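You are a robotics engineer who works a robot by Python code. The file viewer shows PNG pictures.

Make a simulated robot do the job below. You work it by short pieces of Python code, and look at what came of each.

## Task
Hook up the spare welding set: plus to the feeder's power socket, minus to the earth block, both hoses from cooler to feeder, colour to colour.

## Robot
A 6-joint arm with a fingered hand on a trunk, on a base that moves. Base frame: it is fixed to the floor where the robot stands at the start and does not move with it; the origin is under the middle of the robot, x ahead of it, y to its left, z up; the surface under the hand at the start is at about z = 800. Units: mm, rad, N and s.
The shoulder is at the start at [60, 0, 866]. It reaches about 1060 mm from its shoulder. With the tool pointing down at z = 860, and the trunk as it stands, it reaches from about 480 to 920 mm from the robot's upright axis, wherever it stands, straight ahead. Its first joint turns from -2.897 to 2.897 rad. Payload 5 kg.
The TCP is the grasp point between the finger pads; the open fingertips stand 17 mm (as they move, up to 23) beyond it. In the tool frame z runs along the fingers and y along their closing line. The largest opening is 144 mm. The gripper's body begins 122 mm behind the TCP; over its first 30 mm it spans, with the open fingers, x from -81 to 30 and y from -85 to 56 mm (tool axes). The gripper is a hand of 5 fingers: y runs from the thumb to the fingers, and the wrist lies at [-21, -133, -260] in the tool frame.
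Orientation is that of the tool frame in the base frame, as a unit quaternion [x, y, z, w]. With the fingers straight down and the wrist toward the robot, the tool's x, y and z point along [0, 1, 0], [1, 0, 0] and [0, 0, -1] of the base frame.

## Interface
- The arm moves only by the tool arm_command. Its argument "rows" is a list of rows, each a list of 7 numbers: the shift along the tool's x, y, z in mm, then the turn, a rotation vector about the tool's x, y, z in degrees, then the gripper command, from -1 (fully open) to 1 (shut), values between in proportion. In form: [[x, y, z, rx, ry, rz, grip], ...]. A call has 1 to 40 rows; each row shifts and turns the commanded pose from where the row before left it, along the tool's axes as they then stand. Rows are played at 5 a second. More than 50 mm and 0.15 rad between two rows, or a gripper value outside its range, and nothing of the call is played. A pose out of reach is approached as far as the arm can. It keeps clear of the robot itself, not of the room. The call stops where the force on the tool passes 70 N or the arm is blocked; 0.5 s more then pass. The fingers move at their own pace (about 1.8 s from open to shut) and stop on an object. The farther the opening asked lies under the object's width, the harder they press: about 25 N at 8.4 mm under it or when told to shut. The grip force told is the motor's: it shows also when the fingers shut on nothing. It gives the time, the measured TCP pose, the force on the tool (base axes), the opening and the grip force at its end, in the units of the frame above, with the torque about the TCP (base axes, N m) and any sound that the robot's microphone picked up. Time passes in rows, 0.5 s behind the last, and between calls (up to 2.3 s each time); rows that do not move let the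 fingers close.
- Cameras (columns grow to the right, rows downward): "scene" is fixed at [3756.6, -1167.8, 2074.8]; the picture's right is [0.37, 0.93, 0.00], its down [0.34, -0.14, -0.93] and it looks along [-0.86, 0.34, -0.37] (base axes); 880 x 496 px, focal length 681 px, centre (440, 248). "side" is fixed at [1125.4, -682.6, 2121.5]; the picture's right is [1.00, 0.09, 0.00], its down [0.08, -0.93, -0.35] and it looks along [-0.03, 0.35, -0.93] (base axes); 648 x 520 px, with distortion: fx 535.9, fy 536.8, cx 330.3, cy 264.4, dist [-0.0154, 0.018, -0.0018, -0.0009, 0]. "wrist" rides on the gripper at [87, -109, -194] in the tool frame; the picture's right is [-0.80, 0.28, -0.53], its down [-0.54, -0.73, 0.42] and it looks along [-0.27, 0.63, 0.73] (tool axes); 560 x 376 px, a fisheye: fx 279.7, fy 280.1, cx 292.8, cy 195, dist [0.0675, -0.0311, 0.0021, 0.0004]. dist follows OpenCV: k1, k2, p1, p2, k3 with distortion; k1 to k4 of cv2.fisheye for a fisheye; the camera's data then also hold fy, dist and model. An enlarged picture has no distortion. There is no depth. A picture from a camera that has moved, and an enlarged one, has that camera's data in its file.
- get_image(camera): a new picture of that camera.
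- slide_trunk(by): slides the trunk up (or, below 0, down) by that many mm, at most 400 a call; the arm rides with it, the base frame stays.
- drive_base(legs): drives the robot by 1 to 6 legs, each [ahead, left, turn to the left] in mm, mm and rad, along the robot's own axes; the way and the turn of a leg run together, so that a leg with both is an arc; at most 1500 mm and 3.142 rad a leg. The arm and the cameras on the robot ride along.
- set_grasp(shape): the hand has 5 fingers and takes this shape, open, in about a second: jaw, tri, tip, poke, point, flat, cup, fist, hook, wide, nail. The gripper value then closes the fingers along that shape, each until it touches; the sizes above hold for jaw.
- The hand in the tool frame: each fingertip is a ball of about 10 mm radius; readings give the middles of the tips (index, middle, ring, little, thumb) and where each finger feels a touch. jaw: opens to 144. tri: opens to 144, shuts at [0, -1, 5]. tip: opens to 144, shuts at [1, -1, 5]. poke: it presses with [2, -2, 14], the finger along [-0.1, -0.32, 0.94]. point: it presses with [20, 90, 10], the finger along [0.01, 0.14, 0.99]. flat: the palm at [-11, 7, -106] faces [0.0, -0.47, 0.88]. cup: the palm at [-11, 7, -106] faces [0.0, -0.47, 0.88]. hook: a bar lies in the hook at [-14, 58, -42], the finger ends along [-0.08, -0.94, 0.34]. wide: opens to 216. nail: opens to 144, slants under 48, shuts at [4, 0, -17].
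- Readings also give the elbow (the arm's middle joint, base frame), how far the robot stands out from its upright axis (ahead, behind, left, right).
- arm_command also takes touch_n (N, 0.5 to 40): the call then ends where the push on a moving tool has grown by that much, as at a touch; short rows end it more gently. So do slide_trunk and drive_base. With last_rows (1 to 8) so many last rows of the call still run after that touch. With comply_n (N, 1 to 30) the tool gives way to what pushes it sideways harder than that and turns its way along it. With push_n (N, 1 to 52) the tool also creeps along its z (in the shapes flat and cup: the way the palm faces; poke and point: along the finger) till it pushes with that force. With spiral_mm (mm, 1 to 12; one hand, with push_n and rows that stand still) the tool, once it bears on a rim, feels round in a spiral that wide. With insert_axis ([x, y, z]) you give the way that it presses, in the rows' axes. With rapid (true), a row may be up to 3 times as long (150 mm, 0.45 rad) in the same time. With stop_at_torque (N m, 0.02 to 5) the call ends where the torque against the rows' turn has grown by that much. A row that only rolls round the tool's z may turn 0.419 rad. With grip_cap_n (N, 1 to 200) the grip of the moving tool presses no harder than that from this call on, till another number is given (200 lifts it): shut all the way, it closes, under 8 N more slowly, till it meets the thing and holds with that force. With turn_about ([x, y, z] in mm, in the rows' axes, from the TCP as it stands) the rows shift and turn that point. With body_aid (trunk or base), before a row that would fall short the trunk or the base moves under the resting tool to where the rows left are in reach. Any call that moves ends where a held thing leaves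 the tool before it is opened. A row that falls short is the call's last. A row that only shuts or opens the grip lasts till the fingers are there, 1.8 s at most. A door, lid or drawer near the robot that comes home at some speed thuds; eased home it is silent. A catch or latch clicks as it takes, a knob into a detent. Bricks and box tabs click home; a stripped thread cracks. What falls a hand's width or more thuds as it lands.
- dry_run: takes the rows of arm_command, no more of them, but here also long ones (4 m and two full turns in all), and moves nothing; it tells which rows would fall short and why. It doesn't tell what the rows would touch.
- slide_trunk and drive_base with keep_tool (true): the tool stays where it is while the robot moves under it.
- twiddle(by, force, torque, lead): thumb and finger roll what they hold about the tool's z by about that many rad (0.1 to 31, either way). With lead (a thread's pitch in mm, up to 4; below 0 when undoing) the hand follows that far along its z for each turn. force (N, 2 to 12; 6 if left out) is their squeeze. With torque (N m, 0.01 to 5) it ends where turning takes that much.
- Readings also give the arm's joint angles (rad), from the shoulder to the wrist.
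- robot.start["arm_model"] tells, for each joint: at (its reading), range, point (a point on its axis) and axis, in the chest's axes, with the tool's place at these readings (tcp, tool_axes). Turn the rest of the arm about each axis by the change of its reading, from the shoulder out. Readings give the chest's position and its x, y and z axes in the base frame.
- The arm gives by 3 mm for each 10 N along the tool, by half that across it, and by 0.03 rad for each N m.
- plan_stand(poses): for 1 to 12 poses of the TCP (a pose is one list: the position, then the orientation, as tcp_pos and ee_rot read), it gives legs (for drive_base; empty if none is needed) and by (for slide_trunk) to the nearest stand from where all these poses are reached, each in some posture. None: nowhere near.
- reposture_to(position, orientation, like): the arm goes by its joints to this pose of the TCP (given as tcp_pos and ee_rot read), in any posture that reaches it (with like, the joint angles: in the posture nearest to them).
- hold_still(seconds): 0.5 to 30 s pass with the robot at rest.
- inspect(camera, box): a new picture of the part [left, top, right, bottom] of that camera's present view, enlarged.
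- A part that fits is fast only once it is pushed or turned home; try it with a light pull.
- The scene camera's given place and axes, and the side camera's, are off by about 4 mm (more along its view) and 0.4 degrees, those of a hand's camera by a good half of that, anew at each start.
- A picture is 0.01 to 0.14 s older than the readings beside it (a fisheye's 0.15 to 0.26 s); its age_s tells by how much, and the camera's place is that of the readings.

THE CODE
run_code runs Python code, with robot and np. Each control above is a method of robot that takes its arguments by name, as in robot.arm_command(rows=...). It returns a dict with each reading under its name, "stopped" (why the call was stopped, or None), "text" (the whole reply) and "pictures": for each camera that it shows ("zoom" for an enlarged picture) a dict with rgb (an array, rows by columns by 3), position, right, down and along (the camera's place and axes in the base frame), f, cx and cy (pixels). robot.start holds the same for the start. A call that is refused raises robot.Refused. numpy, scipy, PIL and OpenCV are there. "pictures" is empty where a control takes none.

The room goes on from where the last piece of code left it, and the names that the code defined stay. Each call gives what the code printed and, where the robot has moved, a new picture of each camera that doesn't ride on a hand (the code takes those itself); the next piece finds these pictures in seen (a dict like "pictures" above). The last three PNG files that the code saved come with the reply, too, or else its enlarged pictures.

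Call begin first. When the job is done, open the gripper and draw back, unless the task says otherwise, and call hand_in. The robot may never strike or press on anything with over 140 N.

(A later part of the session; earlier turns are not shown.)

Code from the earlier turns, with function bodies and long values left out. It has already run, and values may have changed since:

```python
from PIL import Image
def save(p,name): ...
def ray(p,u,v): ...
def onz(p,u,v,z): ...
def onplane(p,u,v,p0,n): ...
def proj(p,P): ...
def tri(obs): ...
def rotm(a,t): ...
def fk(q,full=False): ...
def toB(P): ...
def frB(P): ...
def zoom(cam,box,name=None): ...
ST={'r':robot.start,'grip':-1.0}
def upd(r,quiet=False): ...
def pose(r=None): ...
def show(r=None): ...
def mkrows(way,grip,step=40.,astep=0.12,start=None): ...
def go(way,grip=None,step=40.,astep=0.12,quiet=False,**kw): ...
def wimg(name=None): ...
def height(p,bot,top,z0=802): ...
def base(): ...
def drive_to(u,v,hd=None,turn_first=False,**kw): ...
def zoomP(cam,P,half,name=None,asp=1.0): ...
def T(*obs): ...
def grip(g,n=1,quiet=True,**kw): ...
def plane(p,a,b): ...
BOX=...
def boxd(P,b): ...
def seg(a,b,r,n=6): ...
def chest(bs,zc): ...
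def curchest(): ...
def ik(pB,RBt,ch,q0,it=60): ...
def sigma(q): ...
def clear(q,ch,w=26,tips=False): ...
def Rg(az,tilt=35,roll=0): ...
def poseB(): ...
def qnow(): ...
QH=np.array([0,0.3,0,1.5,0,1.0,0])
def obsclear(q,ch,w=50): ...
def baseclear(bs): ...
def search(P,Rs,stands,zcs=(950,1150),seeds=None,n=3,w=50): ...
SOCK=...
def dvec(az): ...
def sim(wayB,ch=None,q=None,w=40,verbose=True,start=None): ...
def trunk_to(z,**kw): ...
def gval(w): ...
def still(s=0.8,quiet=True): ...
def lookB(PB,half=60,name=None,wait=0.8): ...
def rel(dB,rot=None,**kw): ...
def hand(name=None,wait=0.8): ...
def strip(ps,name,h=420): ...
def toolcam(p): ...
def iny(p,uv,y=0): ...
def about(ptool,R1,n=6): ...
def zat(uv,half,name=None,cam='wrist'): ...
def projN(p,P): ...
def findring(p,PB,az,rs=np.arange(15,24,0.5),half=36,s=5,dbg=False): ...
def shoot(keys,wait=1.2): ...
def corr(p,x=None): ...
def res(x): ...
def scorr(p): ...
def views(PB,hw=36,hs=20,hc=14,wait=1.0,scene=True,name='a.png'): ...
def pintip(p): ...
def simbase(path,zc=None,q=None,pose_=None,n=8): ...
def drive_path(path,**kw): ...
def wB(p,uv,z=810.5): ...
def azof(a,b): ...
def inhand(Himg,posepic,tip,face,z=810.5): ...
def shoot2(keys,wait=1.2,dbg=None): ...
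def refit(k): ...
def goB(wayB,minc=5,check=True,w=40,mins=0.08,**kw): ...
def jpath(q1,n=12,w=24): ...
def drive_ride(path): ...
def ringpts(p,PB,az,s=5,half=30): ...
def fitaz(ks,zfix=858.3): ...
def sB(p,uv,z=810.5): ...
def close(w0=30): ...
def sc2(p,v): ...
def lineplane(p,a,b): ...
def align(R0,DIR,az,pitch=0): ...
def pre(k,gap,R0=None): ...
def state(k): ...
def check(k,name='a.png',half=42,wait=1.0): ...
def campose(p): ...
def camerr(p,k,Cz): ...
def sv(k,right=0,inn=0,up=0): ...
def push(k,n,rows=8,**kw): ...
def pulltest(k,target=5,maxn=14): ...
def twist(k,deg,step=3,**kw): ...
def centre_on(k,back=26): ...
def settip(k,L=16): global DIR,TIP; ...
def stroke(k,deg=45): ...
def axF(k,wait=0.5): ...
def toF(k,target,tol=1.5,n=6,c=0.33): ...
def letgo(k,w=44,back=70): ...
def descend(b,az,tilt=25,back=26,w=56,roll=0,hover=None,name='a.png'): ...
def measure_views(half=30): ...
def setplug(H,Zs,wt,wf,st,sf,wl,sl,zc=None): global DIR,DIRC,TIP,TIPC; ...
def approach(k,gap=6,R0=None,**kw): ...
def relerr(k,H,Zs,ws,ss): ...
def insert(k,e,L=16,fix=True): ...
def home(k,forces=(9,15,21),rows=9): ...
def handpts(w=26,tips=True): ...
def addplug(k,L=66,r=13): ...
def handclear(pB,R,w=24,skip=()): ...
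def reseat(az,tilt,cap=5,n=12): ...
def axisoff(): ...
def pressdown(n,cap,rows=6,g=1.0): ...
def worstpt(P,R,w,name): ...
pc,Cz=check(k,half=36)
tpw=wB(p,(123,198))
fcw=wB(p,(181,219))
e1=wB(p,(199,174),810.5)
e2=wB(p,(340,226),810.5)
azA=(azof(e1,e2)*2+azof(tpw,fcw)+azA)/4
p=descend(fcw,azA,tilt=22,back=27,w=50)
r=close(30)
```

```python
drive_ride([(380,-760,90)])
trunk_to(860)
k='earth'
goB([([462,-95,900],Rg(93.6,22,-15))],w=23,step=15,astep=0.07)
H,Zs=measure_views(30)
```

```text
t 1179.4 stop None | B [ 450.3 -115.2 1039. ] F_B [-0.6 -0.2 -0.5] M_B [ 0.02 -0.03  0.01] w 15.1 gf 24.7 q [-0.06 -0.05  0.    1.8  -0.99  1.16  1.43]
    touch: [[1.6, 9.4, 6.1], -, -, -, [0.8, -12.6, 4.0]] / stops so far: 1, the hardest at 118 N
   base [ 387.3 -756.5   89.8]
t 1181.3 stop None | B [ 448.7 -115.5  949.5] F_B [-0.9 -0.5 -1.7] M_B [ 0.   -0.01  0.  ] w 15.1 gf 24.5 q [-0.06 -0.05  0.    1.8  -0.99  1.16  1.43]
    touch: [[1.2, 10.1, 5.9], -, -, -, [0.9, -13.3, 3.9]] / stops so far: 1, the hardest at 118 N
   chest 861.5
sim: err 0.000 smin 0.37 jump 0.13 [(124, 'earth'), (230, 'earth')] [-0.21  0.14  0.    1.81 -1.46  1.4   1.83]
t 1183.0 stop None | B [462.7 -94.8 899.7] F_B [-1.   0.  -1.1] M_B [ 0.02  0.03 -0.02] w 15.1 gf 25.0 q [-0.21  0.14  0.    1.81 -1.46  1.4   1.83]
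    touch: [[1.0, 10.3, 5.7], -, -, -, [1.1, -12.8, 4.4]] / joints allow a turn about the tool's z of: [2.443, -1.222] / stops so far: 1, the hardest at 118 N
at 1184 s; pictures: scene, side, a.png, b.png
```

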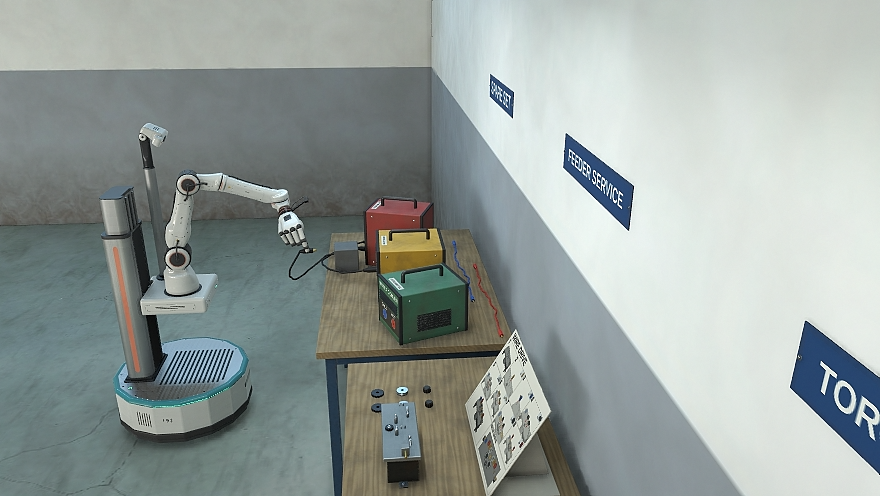

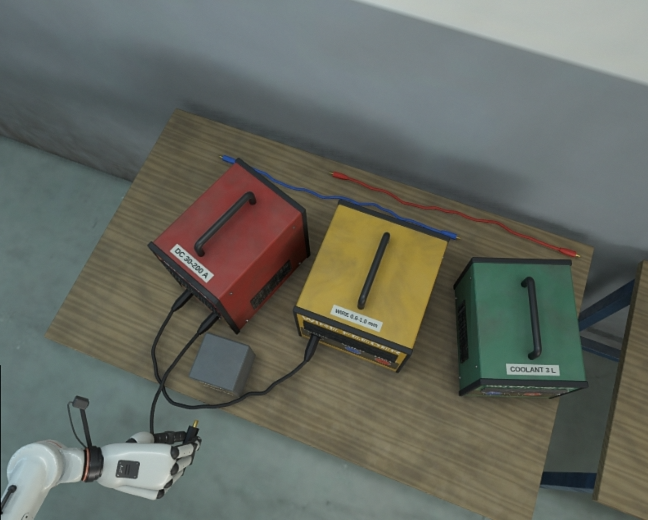

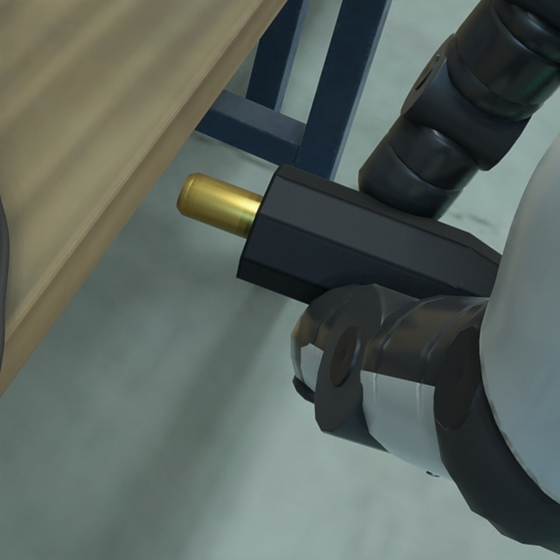

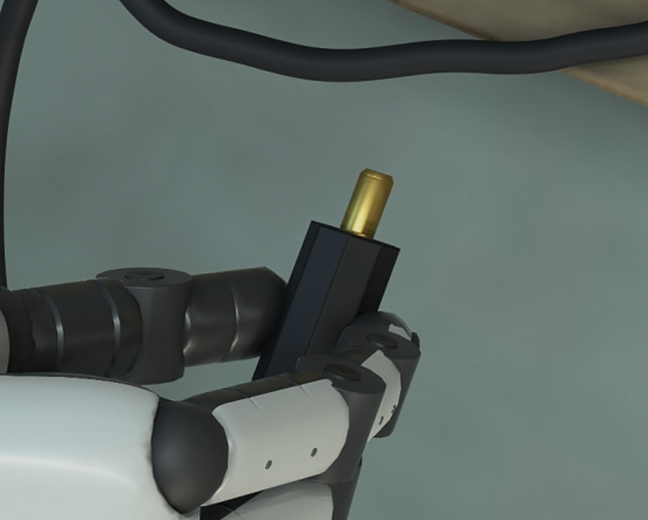

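```python
setplug(H,Zs,(183,194),(259,220),(378,173),(356,235),((280,164),(468,233)),((312,221),(251,380)))
R0=Rg(93.6,22,-15)
e=approach(k,18,R0)
H,Zs=measure_views(26)
Image.fromarray(pc['rgb']).save('c.png') if False else None
```

```text
tip [458.2 -48.3 890.5] [1.3, 1.3] face [459.7 -64.2 890.7] [1.4, 1.4] L 16.0 az/pitch pts (95.4, np.float64(-0.7)) lines (94.1, np.float64(-0.3))
TIP [40.3 -3.7 25.2] DIR [ 0.927 -0.015  0.376] tilt 22.1
sim: err 0.000 smin 0.36 jump 0.06 [(60, 'earth'), (162, 'earth')] [-0.19  0.34  0.    1.64 -1.46  1.37  1.87]
t 1186.3 stop None | B [462.2 -31.1 868.8] F_B [ 1.3 -0.3 -0.7] M_B [ 0.06 -0.   -0.02] w 15.1 gf 25.6 q [-0.18  0.34  0.    1.63 -1.46  1.38  1.86]
    touch: [[0.1, 9.6, 5.5], -, -, -, [0.8, -13.1, 3.4]] / joints allow a turn about the tool's z of: [2.269, -1.396] / stops so far: 1, the hardest at 118 N
   socket by z [-0.7 -1.3  0. ] by radius [-0.7 -1.3  0. ] score 49
   tip right/in/up [  0.5 -16.5   2.1] F [ 0.5 -0.1 -1.7]
   by camera: right/in/up [  1.5 -16.3   0.4] yaw -0.2 pitch 0.1 tip px [351. 260.]
at 1188 s; pictures: scene, side, a.png, b.png
```

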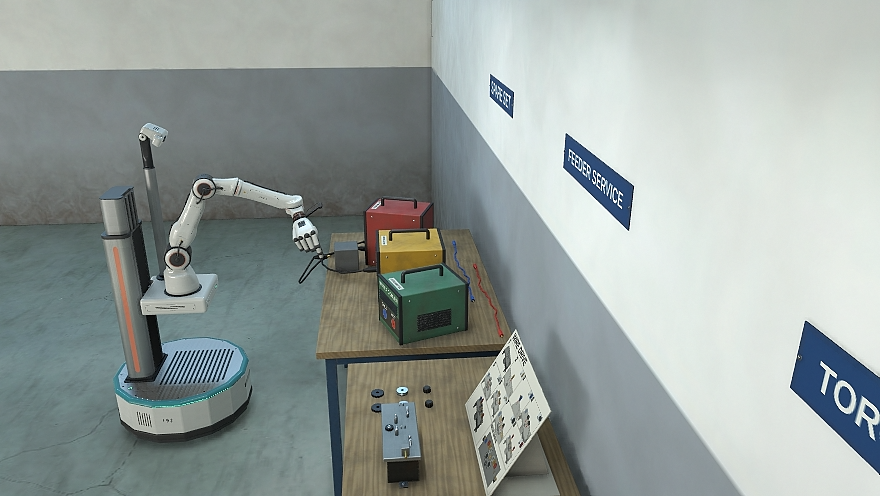

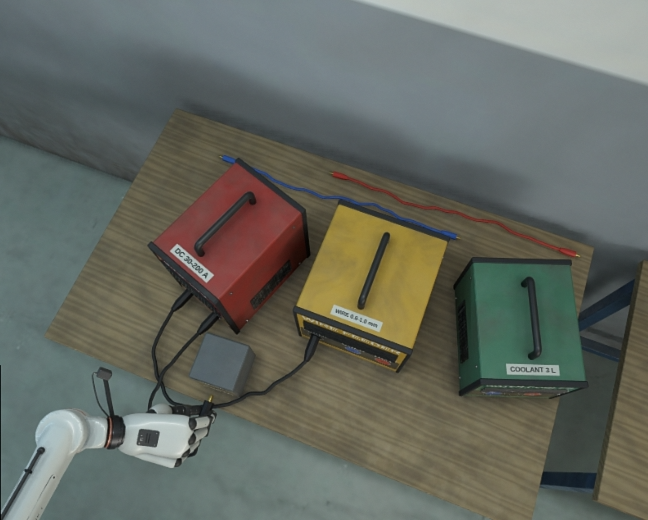

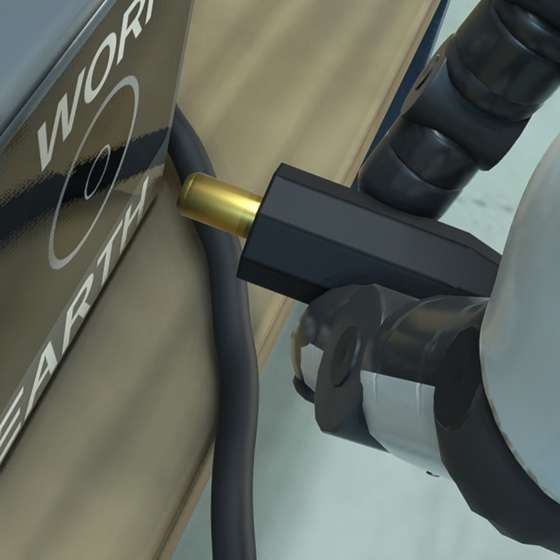

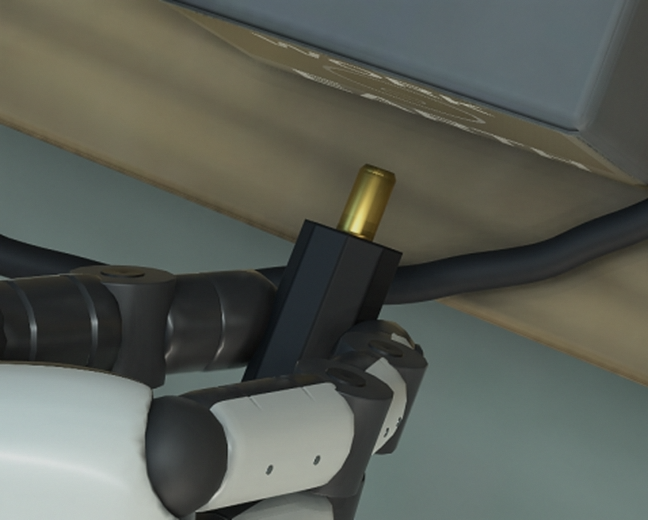

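```python
setplug(H,Zs,(183,193),(259,220),(379,169),(354,236),((281,163),(468,233)),((306,219),(245,381)))
er=relerr(k,H,Zs,(97,172),(405,92))
rel(sv(k,-1.2,11,-0.8),step=4,quiet=True)
pc,Cz=check(k,half=32);e=camerr(pc,k,Cz)
Zs=zoomP('side',frB(SOCK[k][0]),16,'b.png',648/520)
```

```text
tip [458.6  14.1 859.4] [1.0, 1.0] face [459.7  -1.8 859.4] [1.1, 1.1] L 15.9 az/pitch pts (94.0, np.float64(0.0)) lines (93.8, np.float64(1.6))
TIP [38.5 -4.  25.5] DIR [ 0.933 -0.018  0.36 ] tilt 21.1
socket [456.4  32.  857.8] [1.4, 1.4] err right/in/up [  1.1 -18.    1.6]
   socket by z [ 0.1 -3.   0. ] by radius [-1.4 -3.5  1.7] score 42
   tip right/in/up [-0.5 -7.  -1. ] F [-0.3 -0.1 -0.4]
   by camera: right/in/up [-0.5 -5.5  1. ] yaw 0.1 pitch 1.1 tip px [283. 239.]
at 1191 s; pictures: scene, side, a.png, b.png
```

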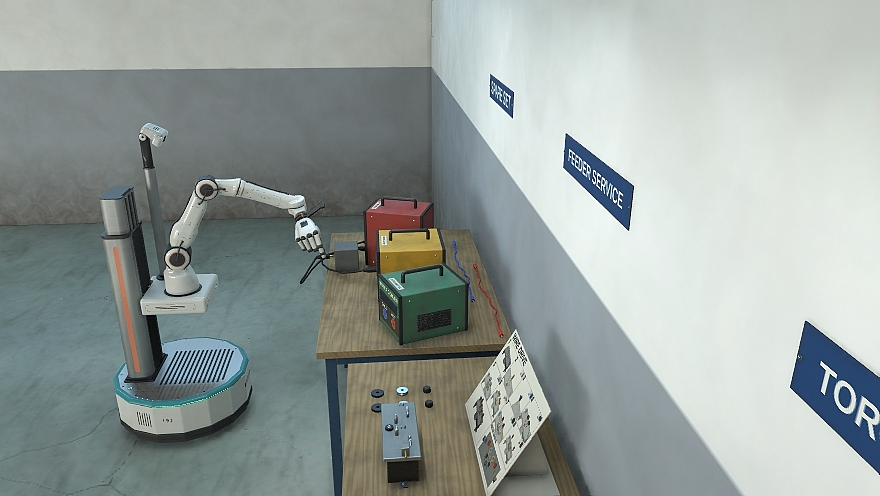

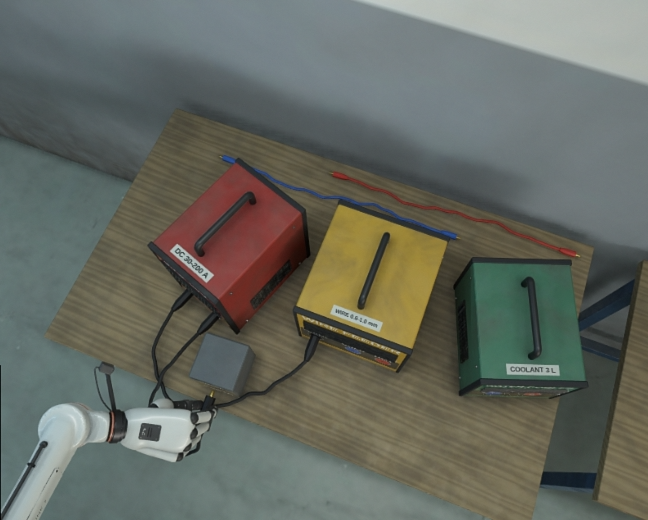

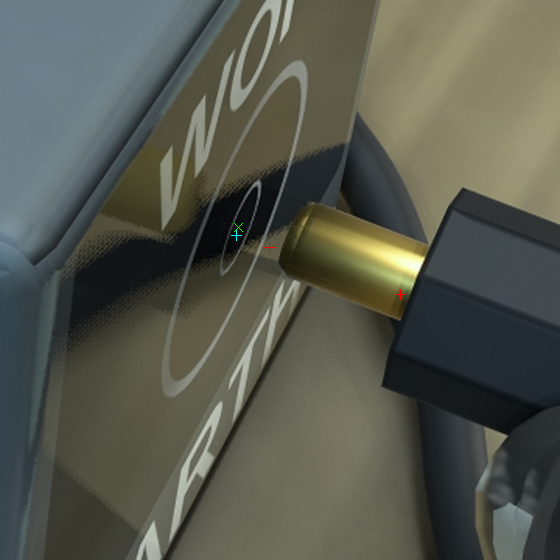

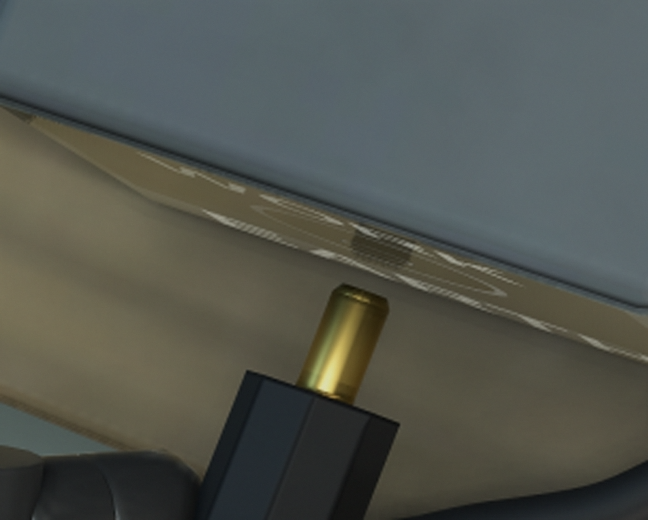

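```python
r=insert(k,np.array([-0.4,-6.0,0.3]))
still(0.5);s=state(k)
if s[1]>2.5:
    ok=home(k,(9,15,21,24));print(ok)
H=hand('a.png');Zs=zoomP('side',frB(SOCK[k][0]),40,'b.png',648/520)
```

```text
t 1194.1 stop stopped in row 12: the force on the tool changed by as much as was asked; the commanded pose now lies on the row's line, as far along as the tool got | B [459.1  -8.6 868.2] F_B [ 0.5 -2.2 -1. ] M_B [-0.03  0.01  0.01] w 14.5 gf 24.6 q [-0.18  0.41  0.    1.52 -1.45  1.4   1.8 ]
    touch: [[1.4, 10.2, 6.2], -, -, -, [1.1, -13.0, 4.3]] / joints allow a turn about the tool's z of: [1.571, -1.396] / stops so far: 1, the hardest at 118 N / stopped in row 12: the force on the tool changed by as much as was asked; the commanded pose now lies on the row's line, as far along as the tool got
   tip right/in/up [-1.2  4.5 -0.5] F [ 0.4 -2.3 -1. ]
   tip right/in/up [-1.2  4.4 -0.5] F [ 1.2 -1.3 -1.1]
t 1196.6 stop None | B [458.9  -3.1 866.8] F_B [ 1.  -5.8 -0.9] M_B [-0.06 -0.01 -0.01] w 14.5 gf 24.7 q [-0.18  0.43  0.    1.5  -1.45  1.41  1.79]
    mean force: [-0.13, -4.48, -1.08] / touch: [[1.4, 8.5, 6.2], -, -, -, [1.0, -12.9, 4.2]] / joints allow a turn about the tool's z of: [1.396, -1.396] / stops so far: 1, the hardest at 118 N
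   tip right/in/up [-1.  10.1 -2. ] F [ 0.7 -5.9 -0.9]
t 1198.7 stop None | B [459.2  -2.3 868.9] F_B [  1.9 -14.6  -0.8] M_B [-0.11 -0.01 -0.02] w 14.5 gf 24.8 q [-0.18  0.44  0.    1.48 -1.44  1.42  1.78]
    mean force: [-2.07, -11.07, -0.52] / touch: [[1.2, 10.2, 5.6], -, -, -, [-0.1, -13.1, 4.2]] / joints allow a turn about the tool's z of: [1.222, -1.396] / stops so far: 1, the hardest at 118 N
   tip right/in/up [-0.4 10.7  0.1] F [  1.  -14.7  -0.8]
t 1200.7 stop None | B [457.6   4.6 866.4] F_B [  1.6 -19.5  -0.5] M_B [-0.02  0.   -0.2 ] w 14.8 gf 25.0 q [-0.18  0.46  0.    1.45 -1.44  1.43  1.77]
    mean force: [-3.46, -15.02, -0.69] / touch: [[1.2, 10.4, 5.2], -, -, -, [-1.2, -12.5, 3.6]] / joints allow a turn about the tool's z of: [1.222, -1.396] / heard: snap / stops so far: 1, the hardest at 118 N
   tip right/in/up [-1.3 17.8 -2.4] F [  0.4 -19.6  -0.5]
True
at 1202 s; pictures: scene, side, a.png, b.png
```

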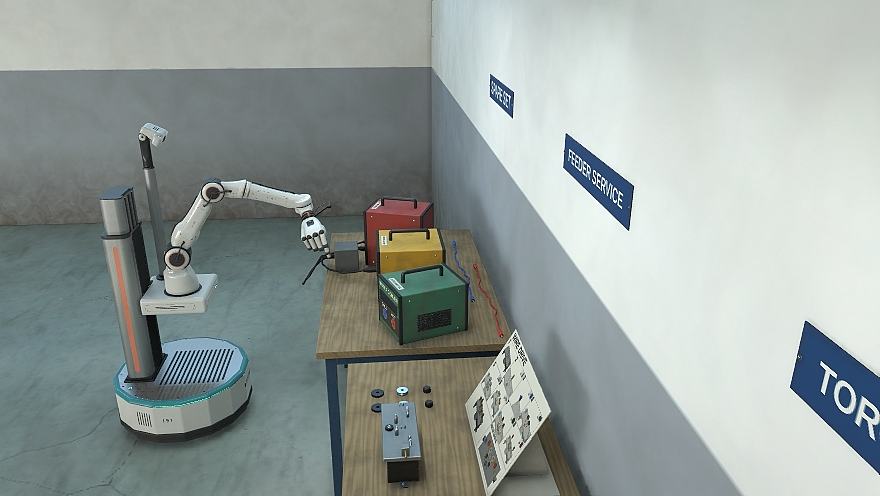

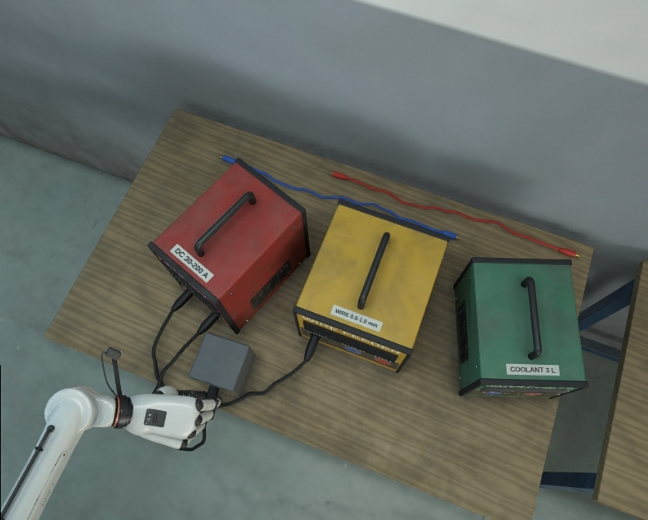

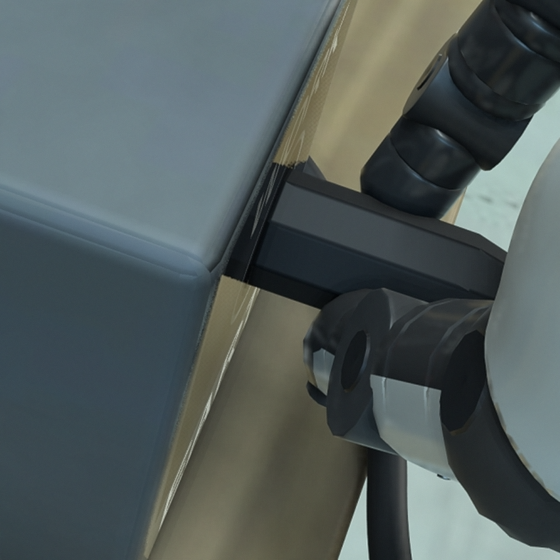

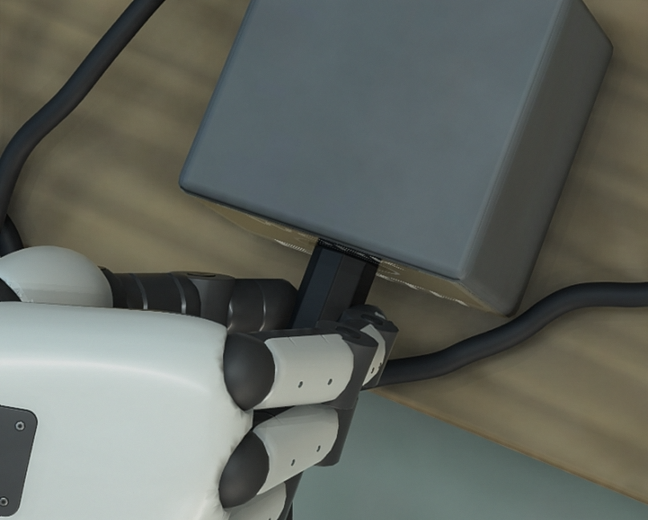

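```python
toF(k,-12);toF(k,5);toF(k,-1)
letgo(k,44,70)
addplug('earth')
rel([0,0,80],step=30)
still(0.8)
p=lookB(SOCK['earth'][0],60,'a.png',wait=0)
```

```text
toF -12 [(-18.9, 17.8), (-13.7, 17.4), (-13.6, 17.4), (-11.0, 16.7)]
  toF 5 [(-10.7, 16.7), (-2.2, 15.0), (2.6, 14.6), (5.7, 14.1)]
  toF -1 [(5.8, 14.1), (2.1, 14.5), (-1.7, 17.0)]
t 1215.3 stop None | B [ 442.1  -23.8 1010.9] F_B [1.  0.6 0.5] M_B [0.01 0.   0.02] w 46.7 gf 0.1 q [-0.22  0.33  0.    1.28 -1.48  1.67  1.44]
    joints allow a turn about the tool's z of: [0.698, -1.222] / stops so far: 1, the hardest at 118 N
at 1216 s; pictures: scene, side, a.png
```

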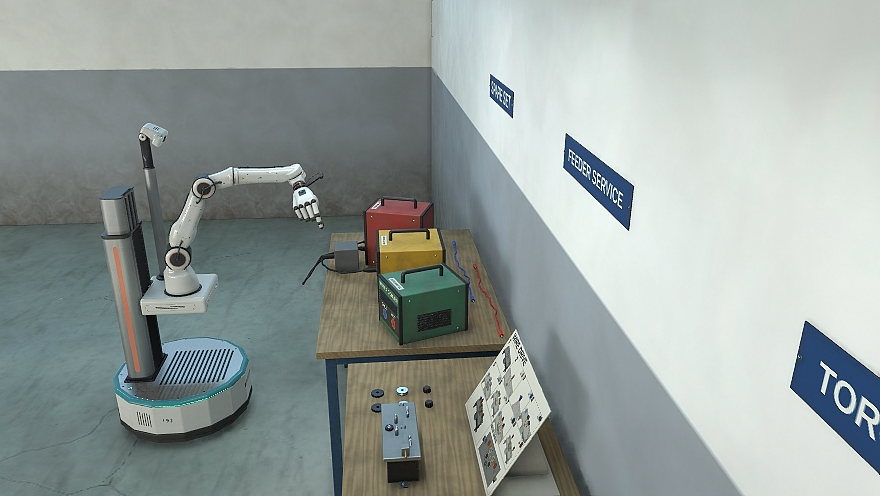

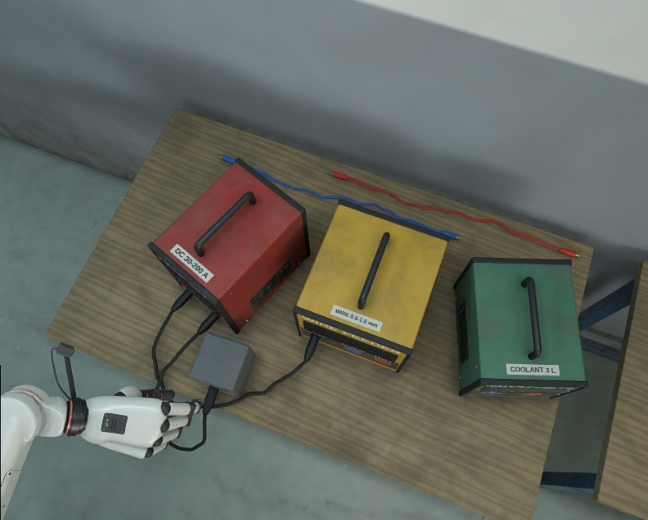

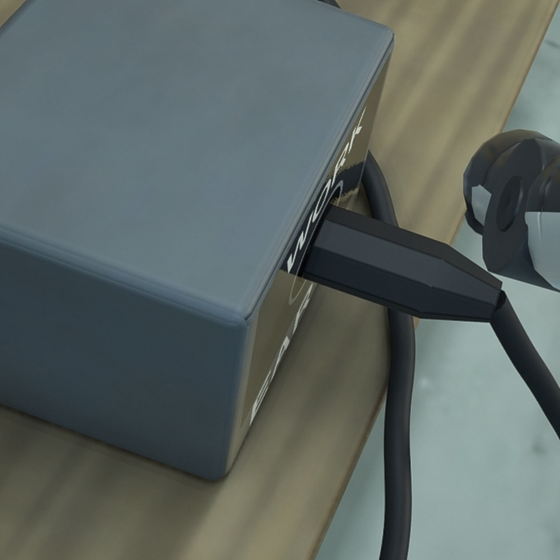

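```python
Zb1=zoom('side',[205,140,265,188]);Zb2=zoom('side',[415,212,475,260]);Zr1=zoom('side',[315,152,375,200]);Zr2=zoom('side',[535,228,595,276])
def grid(ims,name):
    a=[np.array(Image.fromarray(i['rgb'] if isinstance(i,dict) else i)) for i in ims]
    Image.fromarray(np.vstack([np.hstack(a[:2]),np.hstack(a[2:])])).save(name)
grid([Zb1,Zb2,Zr1,Zr2],'a.png')
Zall=zoom('side',[200,100,648,360],'b.png')
Sc=zoom('scene',[400,215,560,375],'c.png')
```

```text
at 1216 s; pictures: a.png, b.png, c.png
```

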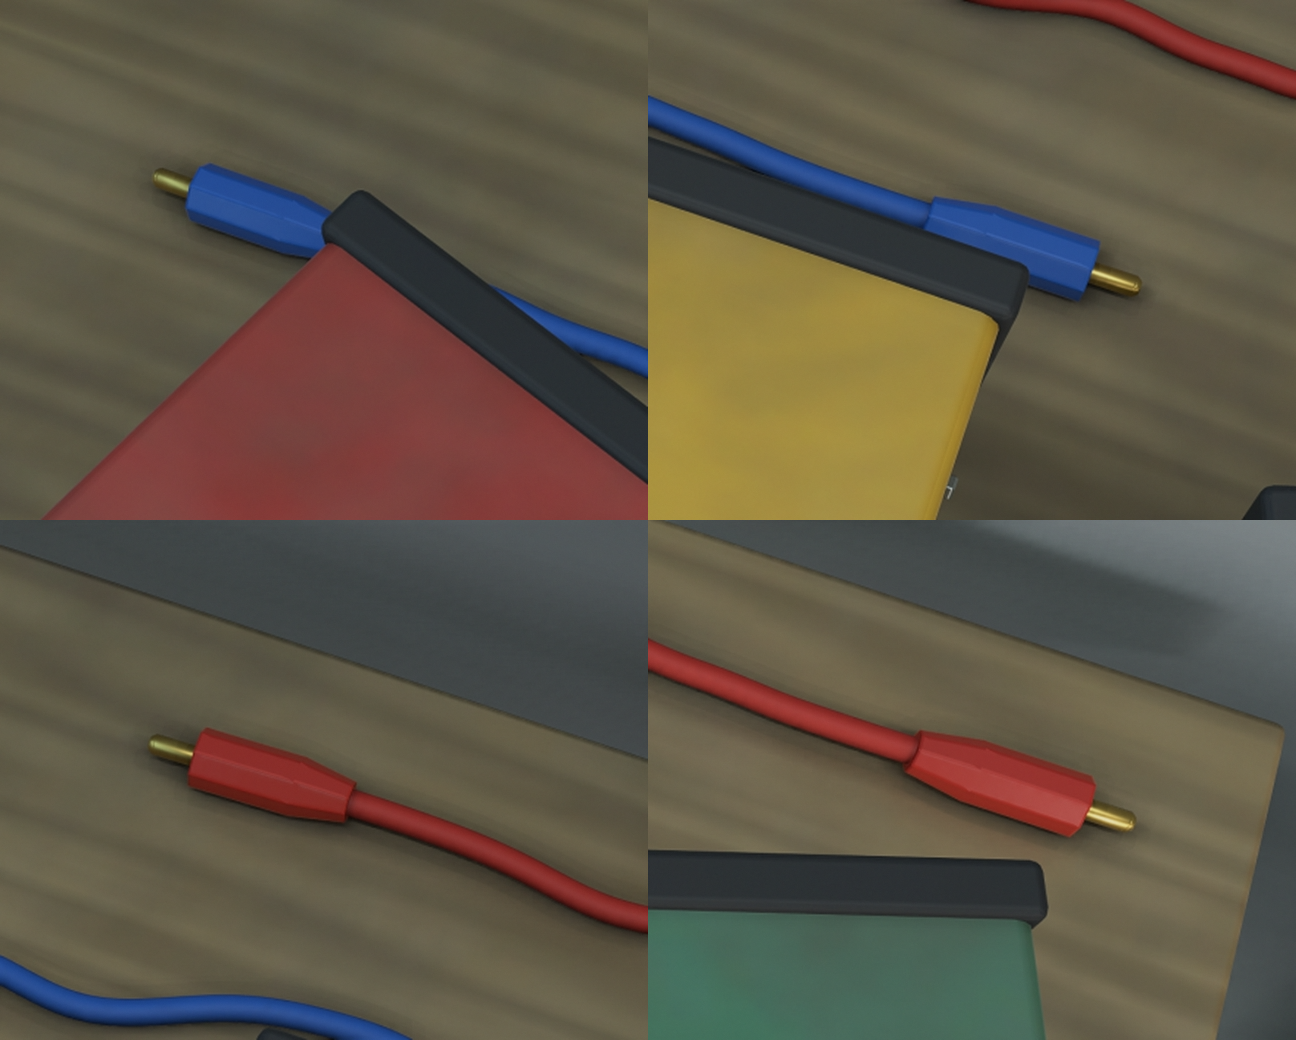

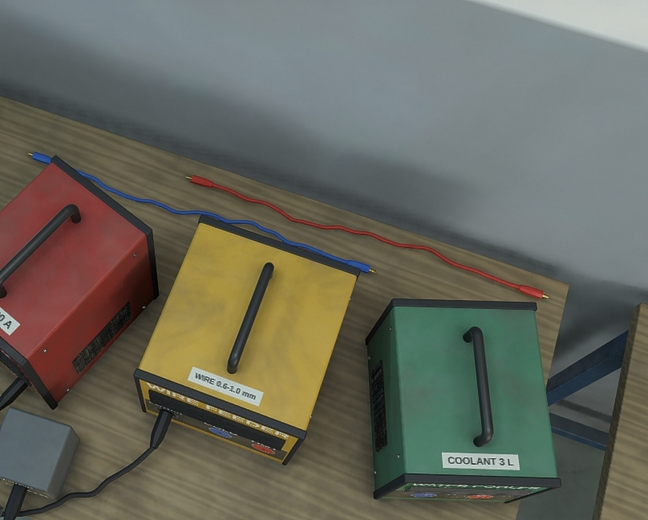

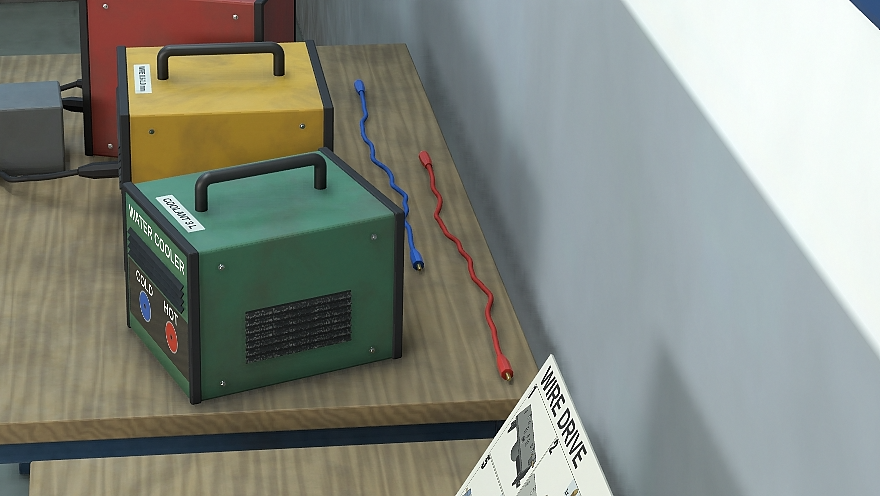

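```python
HP={}
HP['bl']=(sB(Zb1,(154,178),807),sB(Zb1,(198,190),807))
HP['br']=(sB(Zb2,(1140-648,288),807),sB(Zb2,(1088-648,272),807),sB(Zb2,(930-648,214),807))
HP['rl']=(sB(Zr1,(150,744-520),807),sB(Zr1,(198,757-520),807),sB(Zr1,(350,802-520),807))
HP['rr']=(sB(Zr2,(1135-648,825-520),807),sB(Zr2,(1082-648,808-520),807),sB(Zr2,(912-648,752-520),807))
for k_,v in HP.items(): print(k_,[x.round(1) for x in v],round(azof(v[0],v[-1]),1))
def scan(P,Rs,stands,zcs=(1050,1170),w=34,n=3,mins=0.1):
    for key,R in Rs.items():
        res=[]
        for bs in stands:
            if baseclear(bs)<15: continue
            for zc in zcs:
                ch=chest(bs,zc);q,e=ik(np.array(P,float),R,ch,QH,50)
                if e<1e-3 and sigma(q)>mins:
                    c=clear(q,ch,w);res.append((c[1][0],c,bs,zc,q.round(2).tolist(),round(float(sigma(q)),2)))
        res.sort(key=lambda r:-r[0]);print(key,len(res),handclear(np.array(P,float),R,w,skip=('bench',)))
        for r in res[:n]: print('     ',r[1:])
stands=[(u,v,90) for u in (0,150,300,450) for v in (-400,-330,-260)]
scan((210,622,816),{t:Rg(180,t) for t in (10,15,20,25,30)},stands,n=2)
stands=[(u,v,90) for u in (400,550,700,850) for v in (-330,-260,-190)]
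scan((520,683,816),{(t,r):Rg(180,t,r) for t in (0,10,20,30) for r in (0,8)},stands,n=2)
```

```text
bl [array([178.8, 618.3, 807. ]), array([191.1, 619.1, 807. ])] -176.2
br [array([889.6, 619.5, 807. ]), array([876.3, 619.1, 807. ]), array([835.1, 620.1, 807. ])] -0.6
rl [array([488.3, 680.2, 807. ]), array([501.3, 681. , 807. ]), array([542.8, 682.7, 807. ])] -177.3
rr [array([1200. ,  683.7,  807. ]), array([1186.9,  683.5,  807. ]), array([1144.5,  683.2,  807. ])] 0.5
10 5 [(8, 'red'), (71, 'wall'), (106, 'redH')]
      ([(8, 'red'), (-7, 'red')], (300, -260, 90), 1170, [-0.03, 1.14, 0.0, 1.08, 0.33, 0.34, -0.35], 0.14)
      ([(8, 'red'), (-13, 'red')], (300, -260, 90), 1050, [-0.03, 0.94, 0.0, 1.12, 0.15, 0.51, -0.25], 0.21)
15 5 [(-12, 'red'), (71, 'wall'), (88, 'redH')]
      ([(-12, 'red'), (-25, 'red')], (300, -260, 90), 1170, [-0.0, 1.15, 0.0, 1.07, 0.59, 0.38, -0.59], 0.14)
      ([(-12, 'red'), (-32, 'red')], (300, -260, 90), 1050, [-0.0, 0.95, 0.0, 1.12, 0.35, 0.52, -0.41], 0.2)
20 5 [(-32, 'red'), (71, 'wall'), (72, 'redH')]
      ([(-32, 'red'), (-40, 'red')], (300, -260, 90), 1170, [0.03, 1.17, 0.0, 1.06, 0.79, 0.44, -0.78], 0.14)
      ([(-32, 'red'), (-41, 'red')], (450, -260, 90), 1170, [-0.19, 1.21, 0.0, 0.98, 0.49, 0.33, -0.28], 0.13)
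25 5 [(-42, 'red'), (61, 'redH'), (71, 'wall')]
      ([(-42, 'red'), (-50, 'red')], (300, -260, 90), 1170, [0.06, 1.19, 0.0, 1.04, 0.92, 0.51, -0.91], 0.15)
      ([(-42, 'red'), (-50, 'red')], (450, -260, 90), 1170, [-0.16, 1.22, 0.0, 0.99, 0.79, 0.36, -0.55], 0.12)
30 4 [(-35, 'red'), (54, 'redH'), (71, 'wall')]
      ([(-35, 'red'), (-61, 'red')], (300, -260, 90), 1170, [0.08, 1.22, 0.0, 1.02, 1.02, 0.59, -1.01], 0.17)
      ([(-35, 'red'), (-61, 'red')], (450, -260, 90), 1170, [-0.13, 1.23, 0.0, 1.0, 1.02, 0.41, -0.77], 0.12)
(0, 0) 10 [(10, 'wall'), (29, 'yel'), (82, 'red')]
      ([(10, 'wall'), (18, 'yel')], (400, -190, 90), 1170, [0.2, 1.14, 0.0, 1.05, 0.28, 0.39, -0.62], 0.16)
      ([(10, 'wall'), (12, 'yel')], (550, -190, 90), 1170, [-0.01, 1.1, 0.0, 1.14, -0.11, 0.3, -0.04], 0.14)
(0, 8) 6 [(4, 'wall'), (64, 'yel'), (116, 'red')]
      ([(4, 'wall'), (36, 'yel')], (400, -190, 90), 1170, [0.19, 1.25, 0.0, 0.79, -0.02, 0.7, -0.49], 0.19)
      ([(4, 'wall'), (32, 'yel')], (550, -190, 90), 1170, [-0.01, 1.19, 0.0, 0.9, -0.17, 0.62, -0.14], 0.22)
(10, 0) 11 [(10, 'wall'), (15, 'yel'), (97, 'red')]
      ([(10, 'wall'), (-11, 'yel')], (550, -190, 90), 1170, [0.05, 1.11, 0.0, 1.13, 0.51, 0.36, -0.6], 0.14)
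      ([(10, 'wall'), (-12, 'yel')], (700, -190, 90), 1170, [-0.17, 1.14, 0.0, 1.07, 0.06, 0.31, 0.02], 0.14)
(10, 8) 6 [(3, 'wall'), (53, 'yel'), (129, 'red')]
      ([(3, 'wall'), (15, 'yel')], (550, -190, 90), 1170, [0.05, 1.21, 0.0, 0.9, 0.15, 0.64, -0.37], 0.21)
      ([(3, 'wall'), (14, 'yel')], (700, -190, 90), 1170, [-0.16, 1.24, 0.0, 0.83, -0.04, 0.63, -0.02], 0.21)
(20, 0) 10 [(10, 'wall'), (14, 'yel'), (89, 'yelH')]
      ([(10, 'wall'), (-25, 'yel')], (550, -190, 90), 1170, [0.12, 1.15, 0.0, 1.09, 0.84, 0.49, -0.93], 0.16)
      ([(10, 'wall'), (-25, 'yel')], (700, -190, 90), 1170, [-0.1, 1.15, 0.0, 1.1, 0.74, 0.33, -0.59], 0.12)
(20, 8) 8 [(4, 'wall'), (49, 'yel'), (118, 'yelH')]
      ([(4, 'wall'), (4, 'yel')], (550, -190, 90), 1170, [0.11, 1.24, 0.0, 0.87, 0.42, 0.71, -0.58], 0.19)
      ([(4, 'wall'), (4, 'yel')], (700, -190, 90), 1170, [-0.1, 1.24, 0.0, 0.88, 0.32, 0.6, -0.27], 0.19)
(30, 0) 10 [(10, 'wall'), (14, 'yel'), (75, 'yelH')]
      ([(10, 'wall'), (-37, 'yel')], (550, -190, 90), 1170, [0.17, 1.22, 0.0, 1.03, 1.0, 0.66, -1.09], 0.18)
      ([(10, 'wall'), (-37, 'yel')], (700, -190, 90), 1170, [-0.05, 1.19, 0.0, 1.09, 1.12, 0.47, -0.96], 0.14)
(30, 8) 6 [(4, 'wall'), (45, 'yel'), (102, 'yelH')]
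      ([(4, 'wall'), (-10, 'yel')], (550, -190, 90), 1170, [0.16, 1.3, 0.0, 0.83, 0.62, 0.81, -0.74], 0.18)
      ([(4, 'wall'), (-11, 'yelH')], (700, -190, 90), 1170, [-0.04, 1.26, 0.0, 0.9, 0.66, 0.63, -0.53], 0.18)
at 1216 s; pictures: none, as the robot has not moved
```

```python
Zw=zoom('side',[0,100,160,228],'a.png')
Zt=zoom('side',[500,230,648,520],'b.png')
BOX['table2']=((1360+500,120+330),0,500,330,700,800)
stands=[(u,v,h) for u in (700,850,1000) for v in (-330,-260,-190) for h in (90,)]
scan((860,619,816),{(t,r):Rg(180,t,r) for t in (10,20,30) for r in (0,5,10,15)},stands,n=1)
stands=[(u,v,h) for u in (900,1000,1100,1400,1500) for v in (-330,-260,-190) for h in (90,)]
scan((1170,683.5,816),{(t,r):Rg(180,t,r) for t in (10,20,30,40) for r in (0,-5)},stands,n=2)
```

```text
(10, 0) 11 [(-10, 'yel'), (-9, 'grn'), (51, 'grnH')]
      ([(-10, 'yel'), (-21, 'grn')], (700, -260, 90), 1050, [0.32, 1.06, 0.0, 0.9, 0.35, 0.77, -0.81], 0.21)
(10, 5) 10 [(7, 'yel'), (8, 'grn'), (58, 'grnH')]
      ([(7, 'yel'), (-3, 'grn')], (700, -260, 90), 1050, [0.31, 1.15, 0.0, 0.71, 0.16, 0.96, -0.71], 0.16)
(10, 10) 8 [(27, 'grn'), (30, 'yel'), (66, 'wall')]
      ([(19, 'bench'), (16, 'grn')], (700, -190, 90), 1050, [0.33, 0.95, 0.0, 1.05, 0.18, 0.89, -0.74], 0.25)
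(10, 15) 4 [(47, 'grn'), (51, 'yel'), (63, 'wall')]
      ([(16, 'bench'), (35, 'grn')], (700, -190, 90), 1170, [0.32, 1.21, 0.0, 0.87, 0.13, 0.89, -0.7], 0.21)
(20, 0) 11 [(-26, 'grn'), (-7, 'yel'), (9, 'grnH')]
      ([(-26, 'grn'), (-38, 'grn')], (700, -260, 90), 1050, [0.37, 1.15, 0.0, 0.78, 0.47, 0.94, -0.91], 0.18)
(20, 5) 9 [(-11, 'grn'), (12, 'yel'), (18, 'grnH')]
      ([(-11, 'grn'), (-23, 'grn')], (700, -260, 90), 1050, [0.36, 1.26, 0.0, 0.55, 0.27, 1.12, -0.78], 0.12)
(20, 10) 8 [(7, 'grn'), (32, 'yel'), (33, 'grnH')]
      ([(7, 'grn'), (-4, 'grn')], (700, -190, 90), 1050, [0.39, 1.01, 0.0, 0.97, 0.32, 1.02, -0.84], 0.23)
(20, 15) 6 [(25, 'grn'), (52, 'grnH'), (52, 'yel')]
      ([(15, 'bench'), (14, 'grn')], (700, -190, 90), 1050, [0.38, 1.1, 0.0, 0.81, 0.16, 1.18, -0.76], 0.19)
(30, 0) 10 [(-47, 'grn'), (-25, 'grnH'), (17, 'yel')]
      ([(-47, 'grn'), (-58, 'grn')], (700, -260, 90), 1050, [0.42, 1.27, 0.0, 0.61, 0.54, 1.12, -0.95], 0.14)
(30, 5) 8 [(-36, 'grn'), (-8, 'grnH'), (28, 'yel')]
      ([(-36, 'grn'), (-46, 'grn')], (700, -190, 90), 1050, [0.45, 1.04, 0.0, 1.02, 0.57, 1.06, -1.03], 0.24)
(30, 10) 8 [(-18, 'grn'), (11, 'grnH'), (43, 'yel')]
      ([(-18, 'grn'), (-28, 'grn')], (700, -190, 90), 1050, [0.44, 1.09, 0.0, 0.89, 0.42, 1.16, -0.9], 0.21)
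(30, 15) 6 [(0, 'grn'), (30, 'grnH'), (60, 'yel')]
      ([(0, 'grn'), (-9, 'grn')], (700, -190, 90), 1050, [0.43, 1.18, 0.0, 0.72, 0.27, 1.3, -0.81], 0.17)
(10, 0) 3 [(-8, 'grn'), (10, 'wall'), (103, 'grnH')]
      ([(-8, 'grn'), (63, 'grn')], (1500, -190, 90), 1050, [-0.37, 1.1, 0.0, 0.84, -0.33, 0.64, 0.38], 0.2)
      ([(-8, 'grn'), (63, 'grn')], (1500, -190, 90), 1170, [-0.37, 1.29, 0.0, 0.78, -0.34, 0.49, 0.47], 0.18)
(10, -5) 4 [(-23, 'grn'), (14, 'wall'), (90, 'grnH')]
      ([(-23, 'grn'), (55, 'grn')], (1500, -190, 90), 1050, [-0.38, 1.03, 0.0, 0.99, -0.43, 0.46, 0.56], 0.18)
      ([(-23, 'grn'), (55, 'grn')], (1500, -190, 90), 1170, [-0.38, 1.23, 0.0, 0.92, -0.55, 0.31, 0.76], 0.12)
(20, 0) 2 [(10, 'wall'), (20, 'grn'), (106, 'table2')]
      ([(10, 'wall'), (95, 'grn')], (1500, -190, 90), 1050, [-0.31, 1.06, 0.0, 0.95, 0.06, 0.49, 0.17], 0.21)
      ([(10, 'wall'), (95, 'grn')], (1500, -190, 90), 1170, [-0.31, 1.26, 0.0, 0.88, 0.17, 0.34, 0.13], 0.15)
(20, -5) 1 [(12, 'grn'), (14, 'wall'), (108, 'table2')]
      ([(12, 'grn'), (89, 'grn')], (1500, -190, 90), 1050, [-0.32, 1.0, 0.0, 1.08, 0.11, 0.3, 0.19], 0.13)
(30, 0) 2 [(10, 'wall'), (54, 'grn'), (93, 'table2')]
      ([(10, 'wall'), (116, 'wall')], (1500, -190, 90), 1050, [-0.26, 1.05, 0.0, 1.03, 0.58, 0.43, -0.23], 0.15)
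      ([(10, 'wall'), (116, 'wall')], (1500, -190, 90), 1170, [-0.26, 1.27, 0.0, 0.93, 0.89, 0.33, -0.5], 0.1)
(30, -5) 1 [(14, 'wall'), (46, 'grn'), (94, 'table2')]
      ([(14, 'wall'), (119, 'grn')], (1500, -260, 90), 1050, [-0.24, 1.31, 0.0, 0.57, 0.4, 0.54, -0.12], 0.12)
(40, 0) 2 [(10, 'wall'), (73, 'table2'), (87, 'grn')]
      ([(10, 'wall'), (114, 'table2')], (1500, -190, 90), 1050, [-0.21, 1.06, 0.0, 1.07, 1.08, 0.48, -0.66], 0.14)
      ([(10, 'wall'), (114, 'table2')], (1500, -190, 90), 1170, [-0.21, 1.3, 0.0, 0.95, 1.34, 0.45, -0.93], 0.12)
(40, -5) 3 [(13, 'wall'), (74, 'table2'), (81, 'grn')]
      ([(13, 'wall'), (106, 'table2')], (1500, -260, 90), 1050, [-0.2, 1.32, 0.0, 0.62, 0.84, 0.54, -0.46], 0.11)
      ([(13, 'wall'), (106, 'table2')], (1500, -190, 90), 1050, [-0.22, 1.04, 0.0, 1.15, 1.41, 0.43, -1.01], 0.13)
at 1216 s; pictures: a.png, b.png
```

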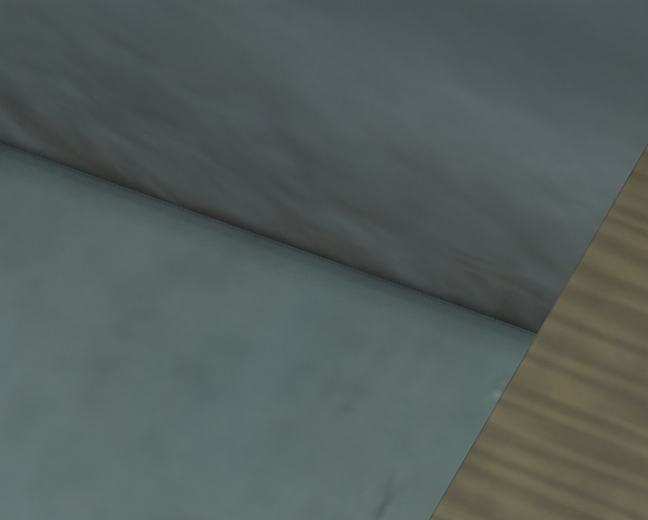

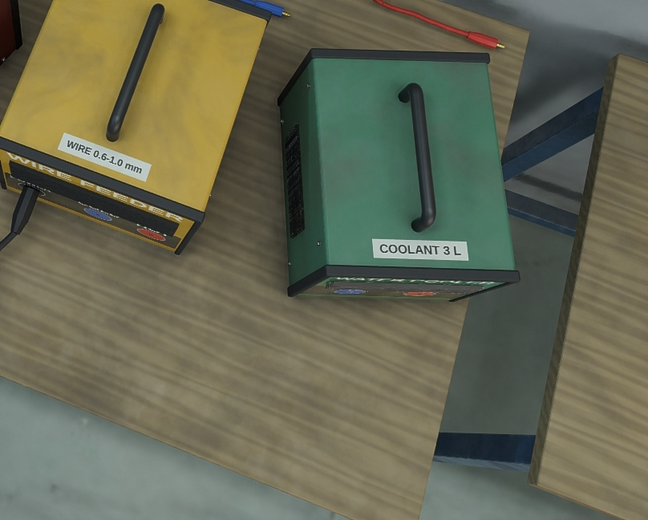

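```python
for uv in [(2,143),(536,333)]: print('wall floor',sB(Zw,uv,0).round(1))
Sz=zoom('scene',[300,330,440,410],'a.png')
Sz2=zoom('scene',[300,380,560,496],'b.png')
print(Sz['rgb'].shape,Sz2['rgb'].shape)
for z in (750,800,850): print(z,sB(Zt,(538,485),z).round(),sB(Zt,(619,56),z).round())
```

```text
wall floor [-1186.2   758.2     0. ]
wall floor [-491.4  758.6    0. ]
(496, 880, 3) (496, 880, 3)
750 [1386.  122.  750.] [1386.  762.  750.]
800 [1363.  116.  800.] [1363.  733.  800.]
850 [1341.  110.  850.] [1341.  704.  850.]
at 1216 s; pictures: a.png, b.png
```

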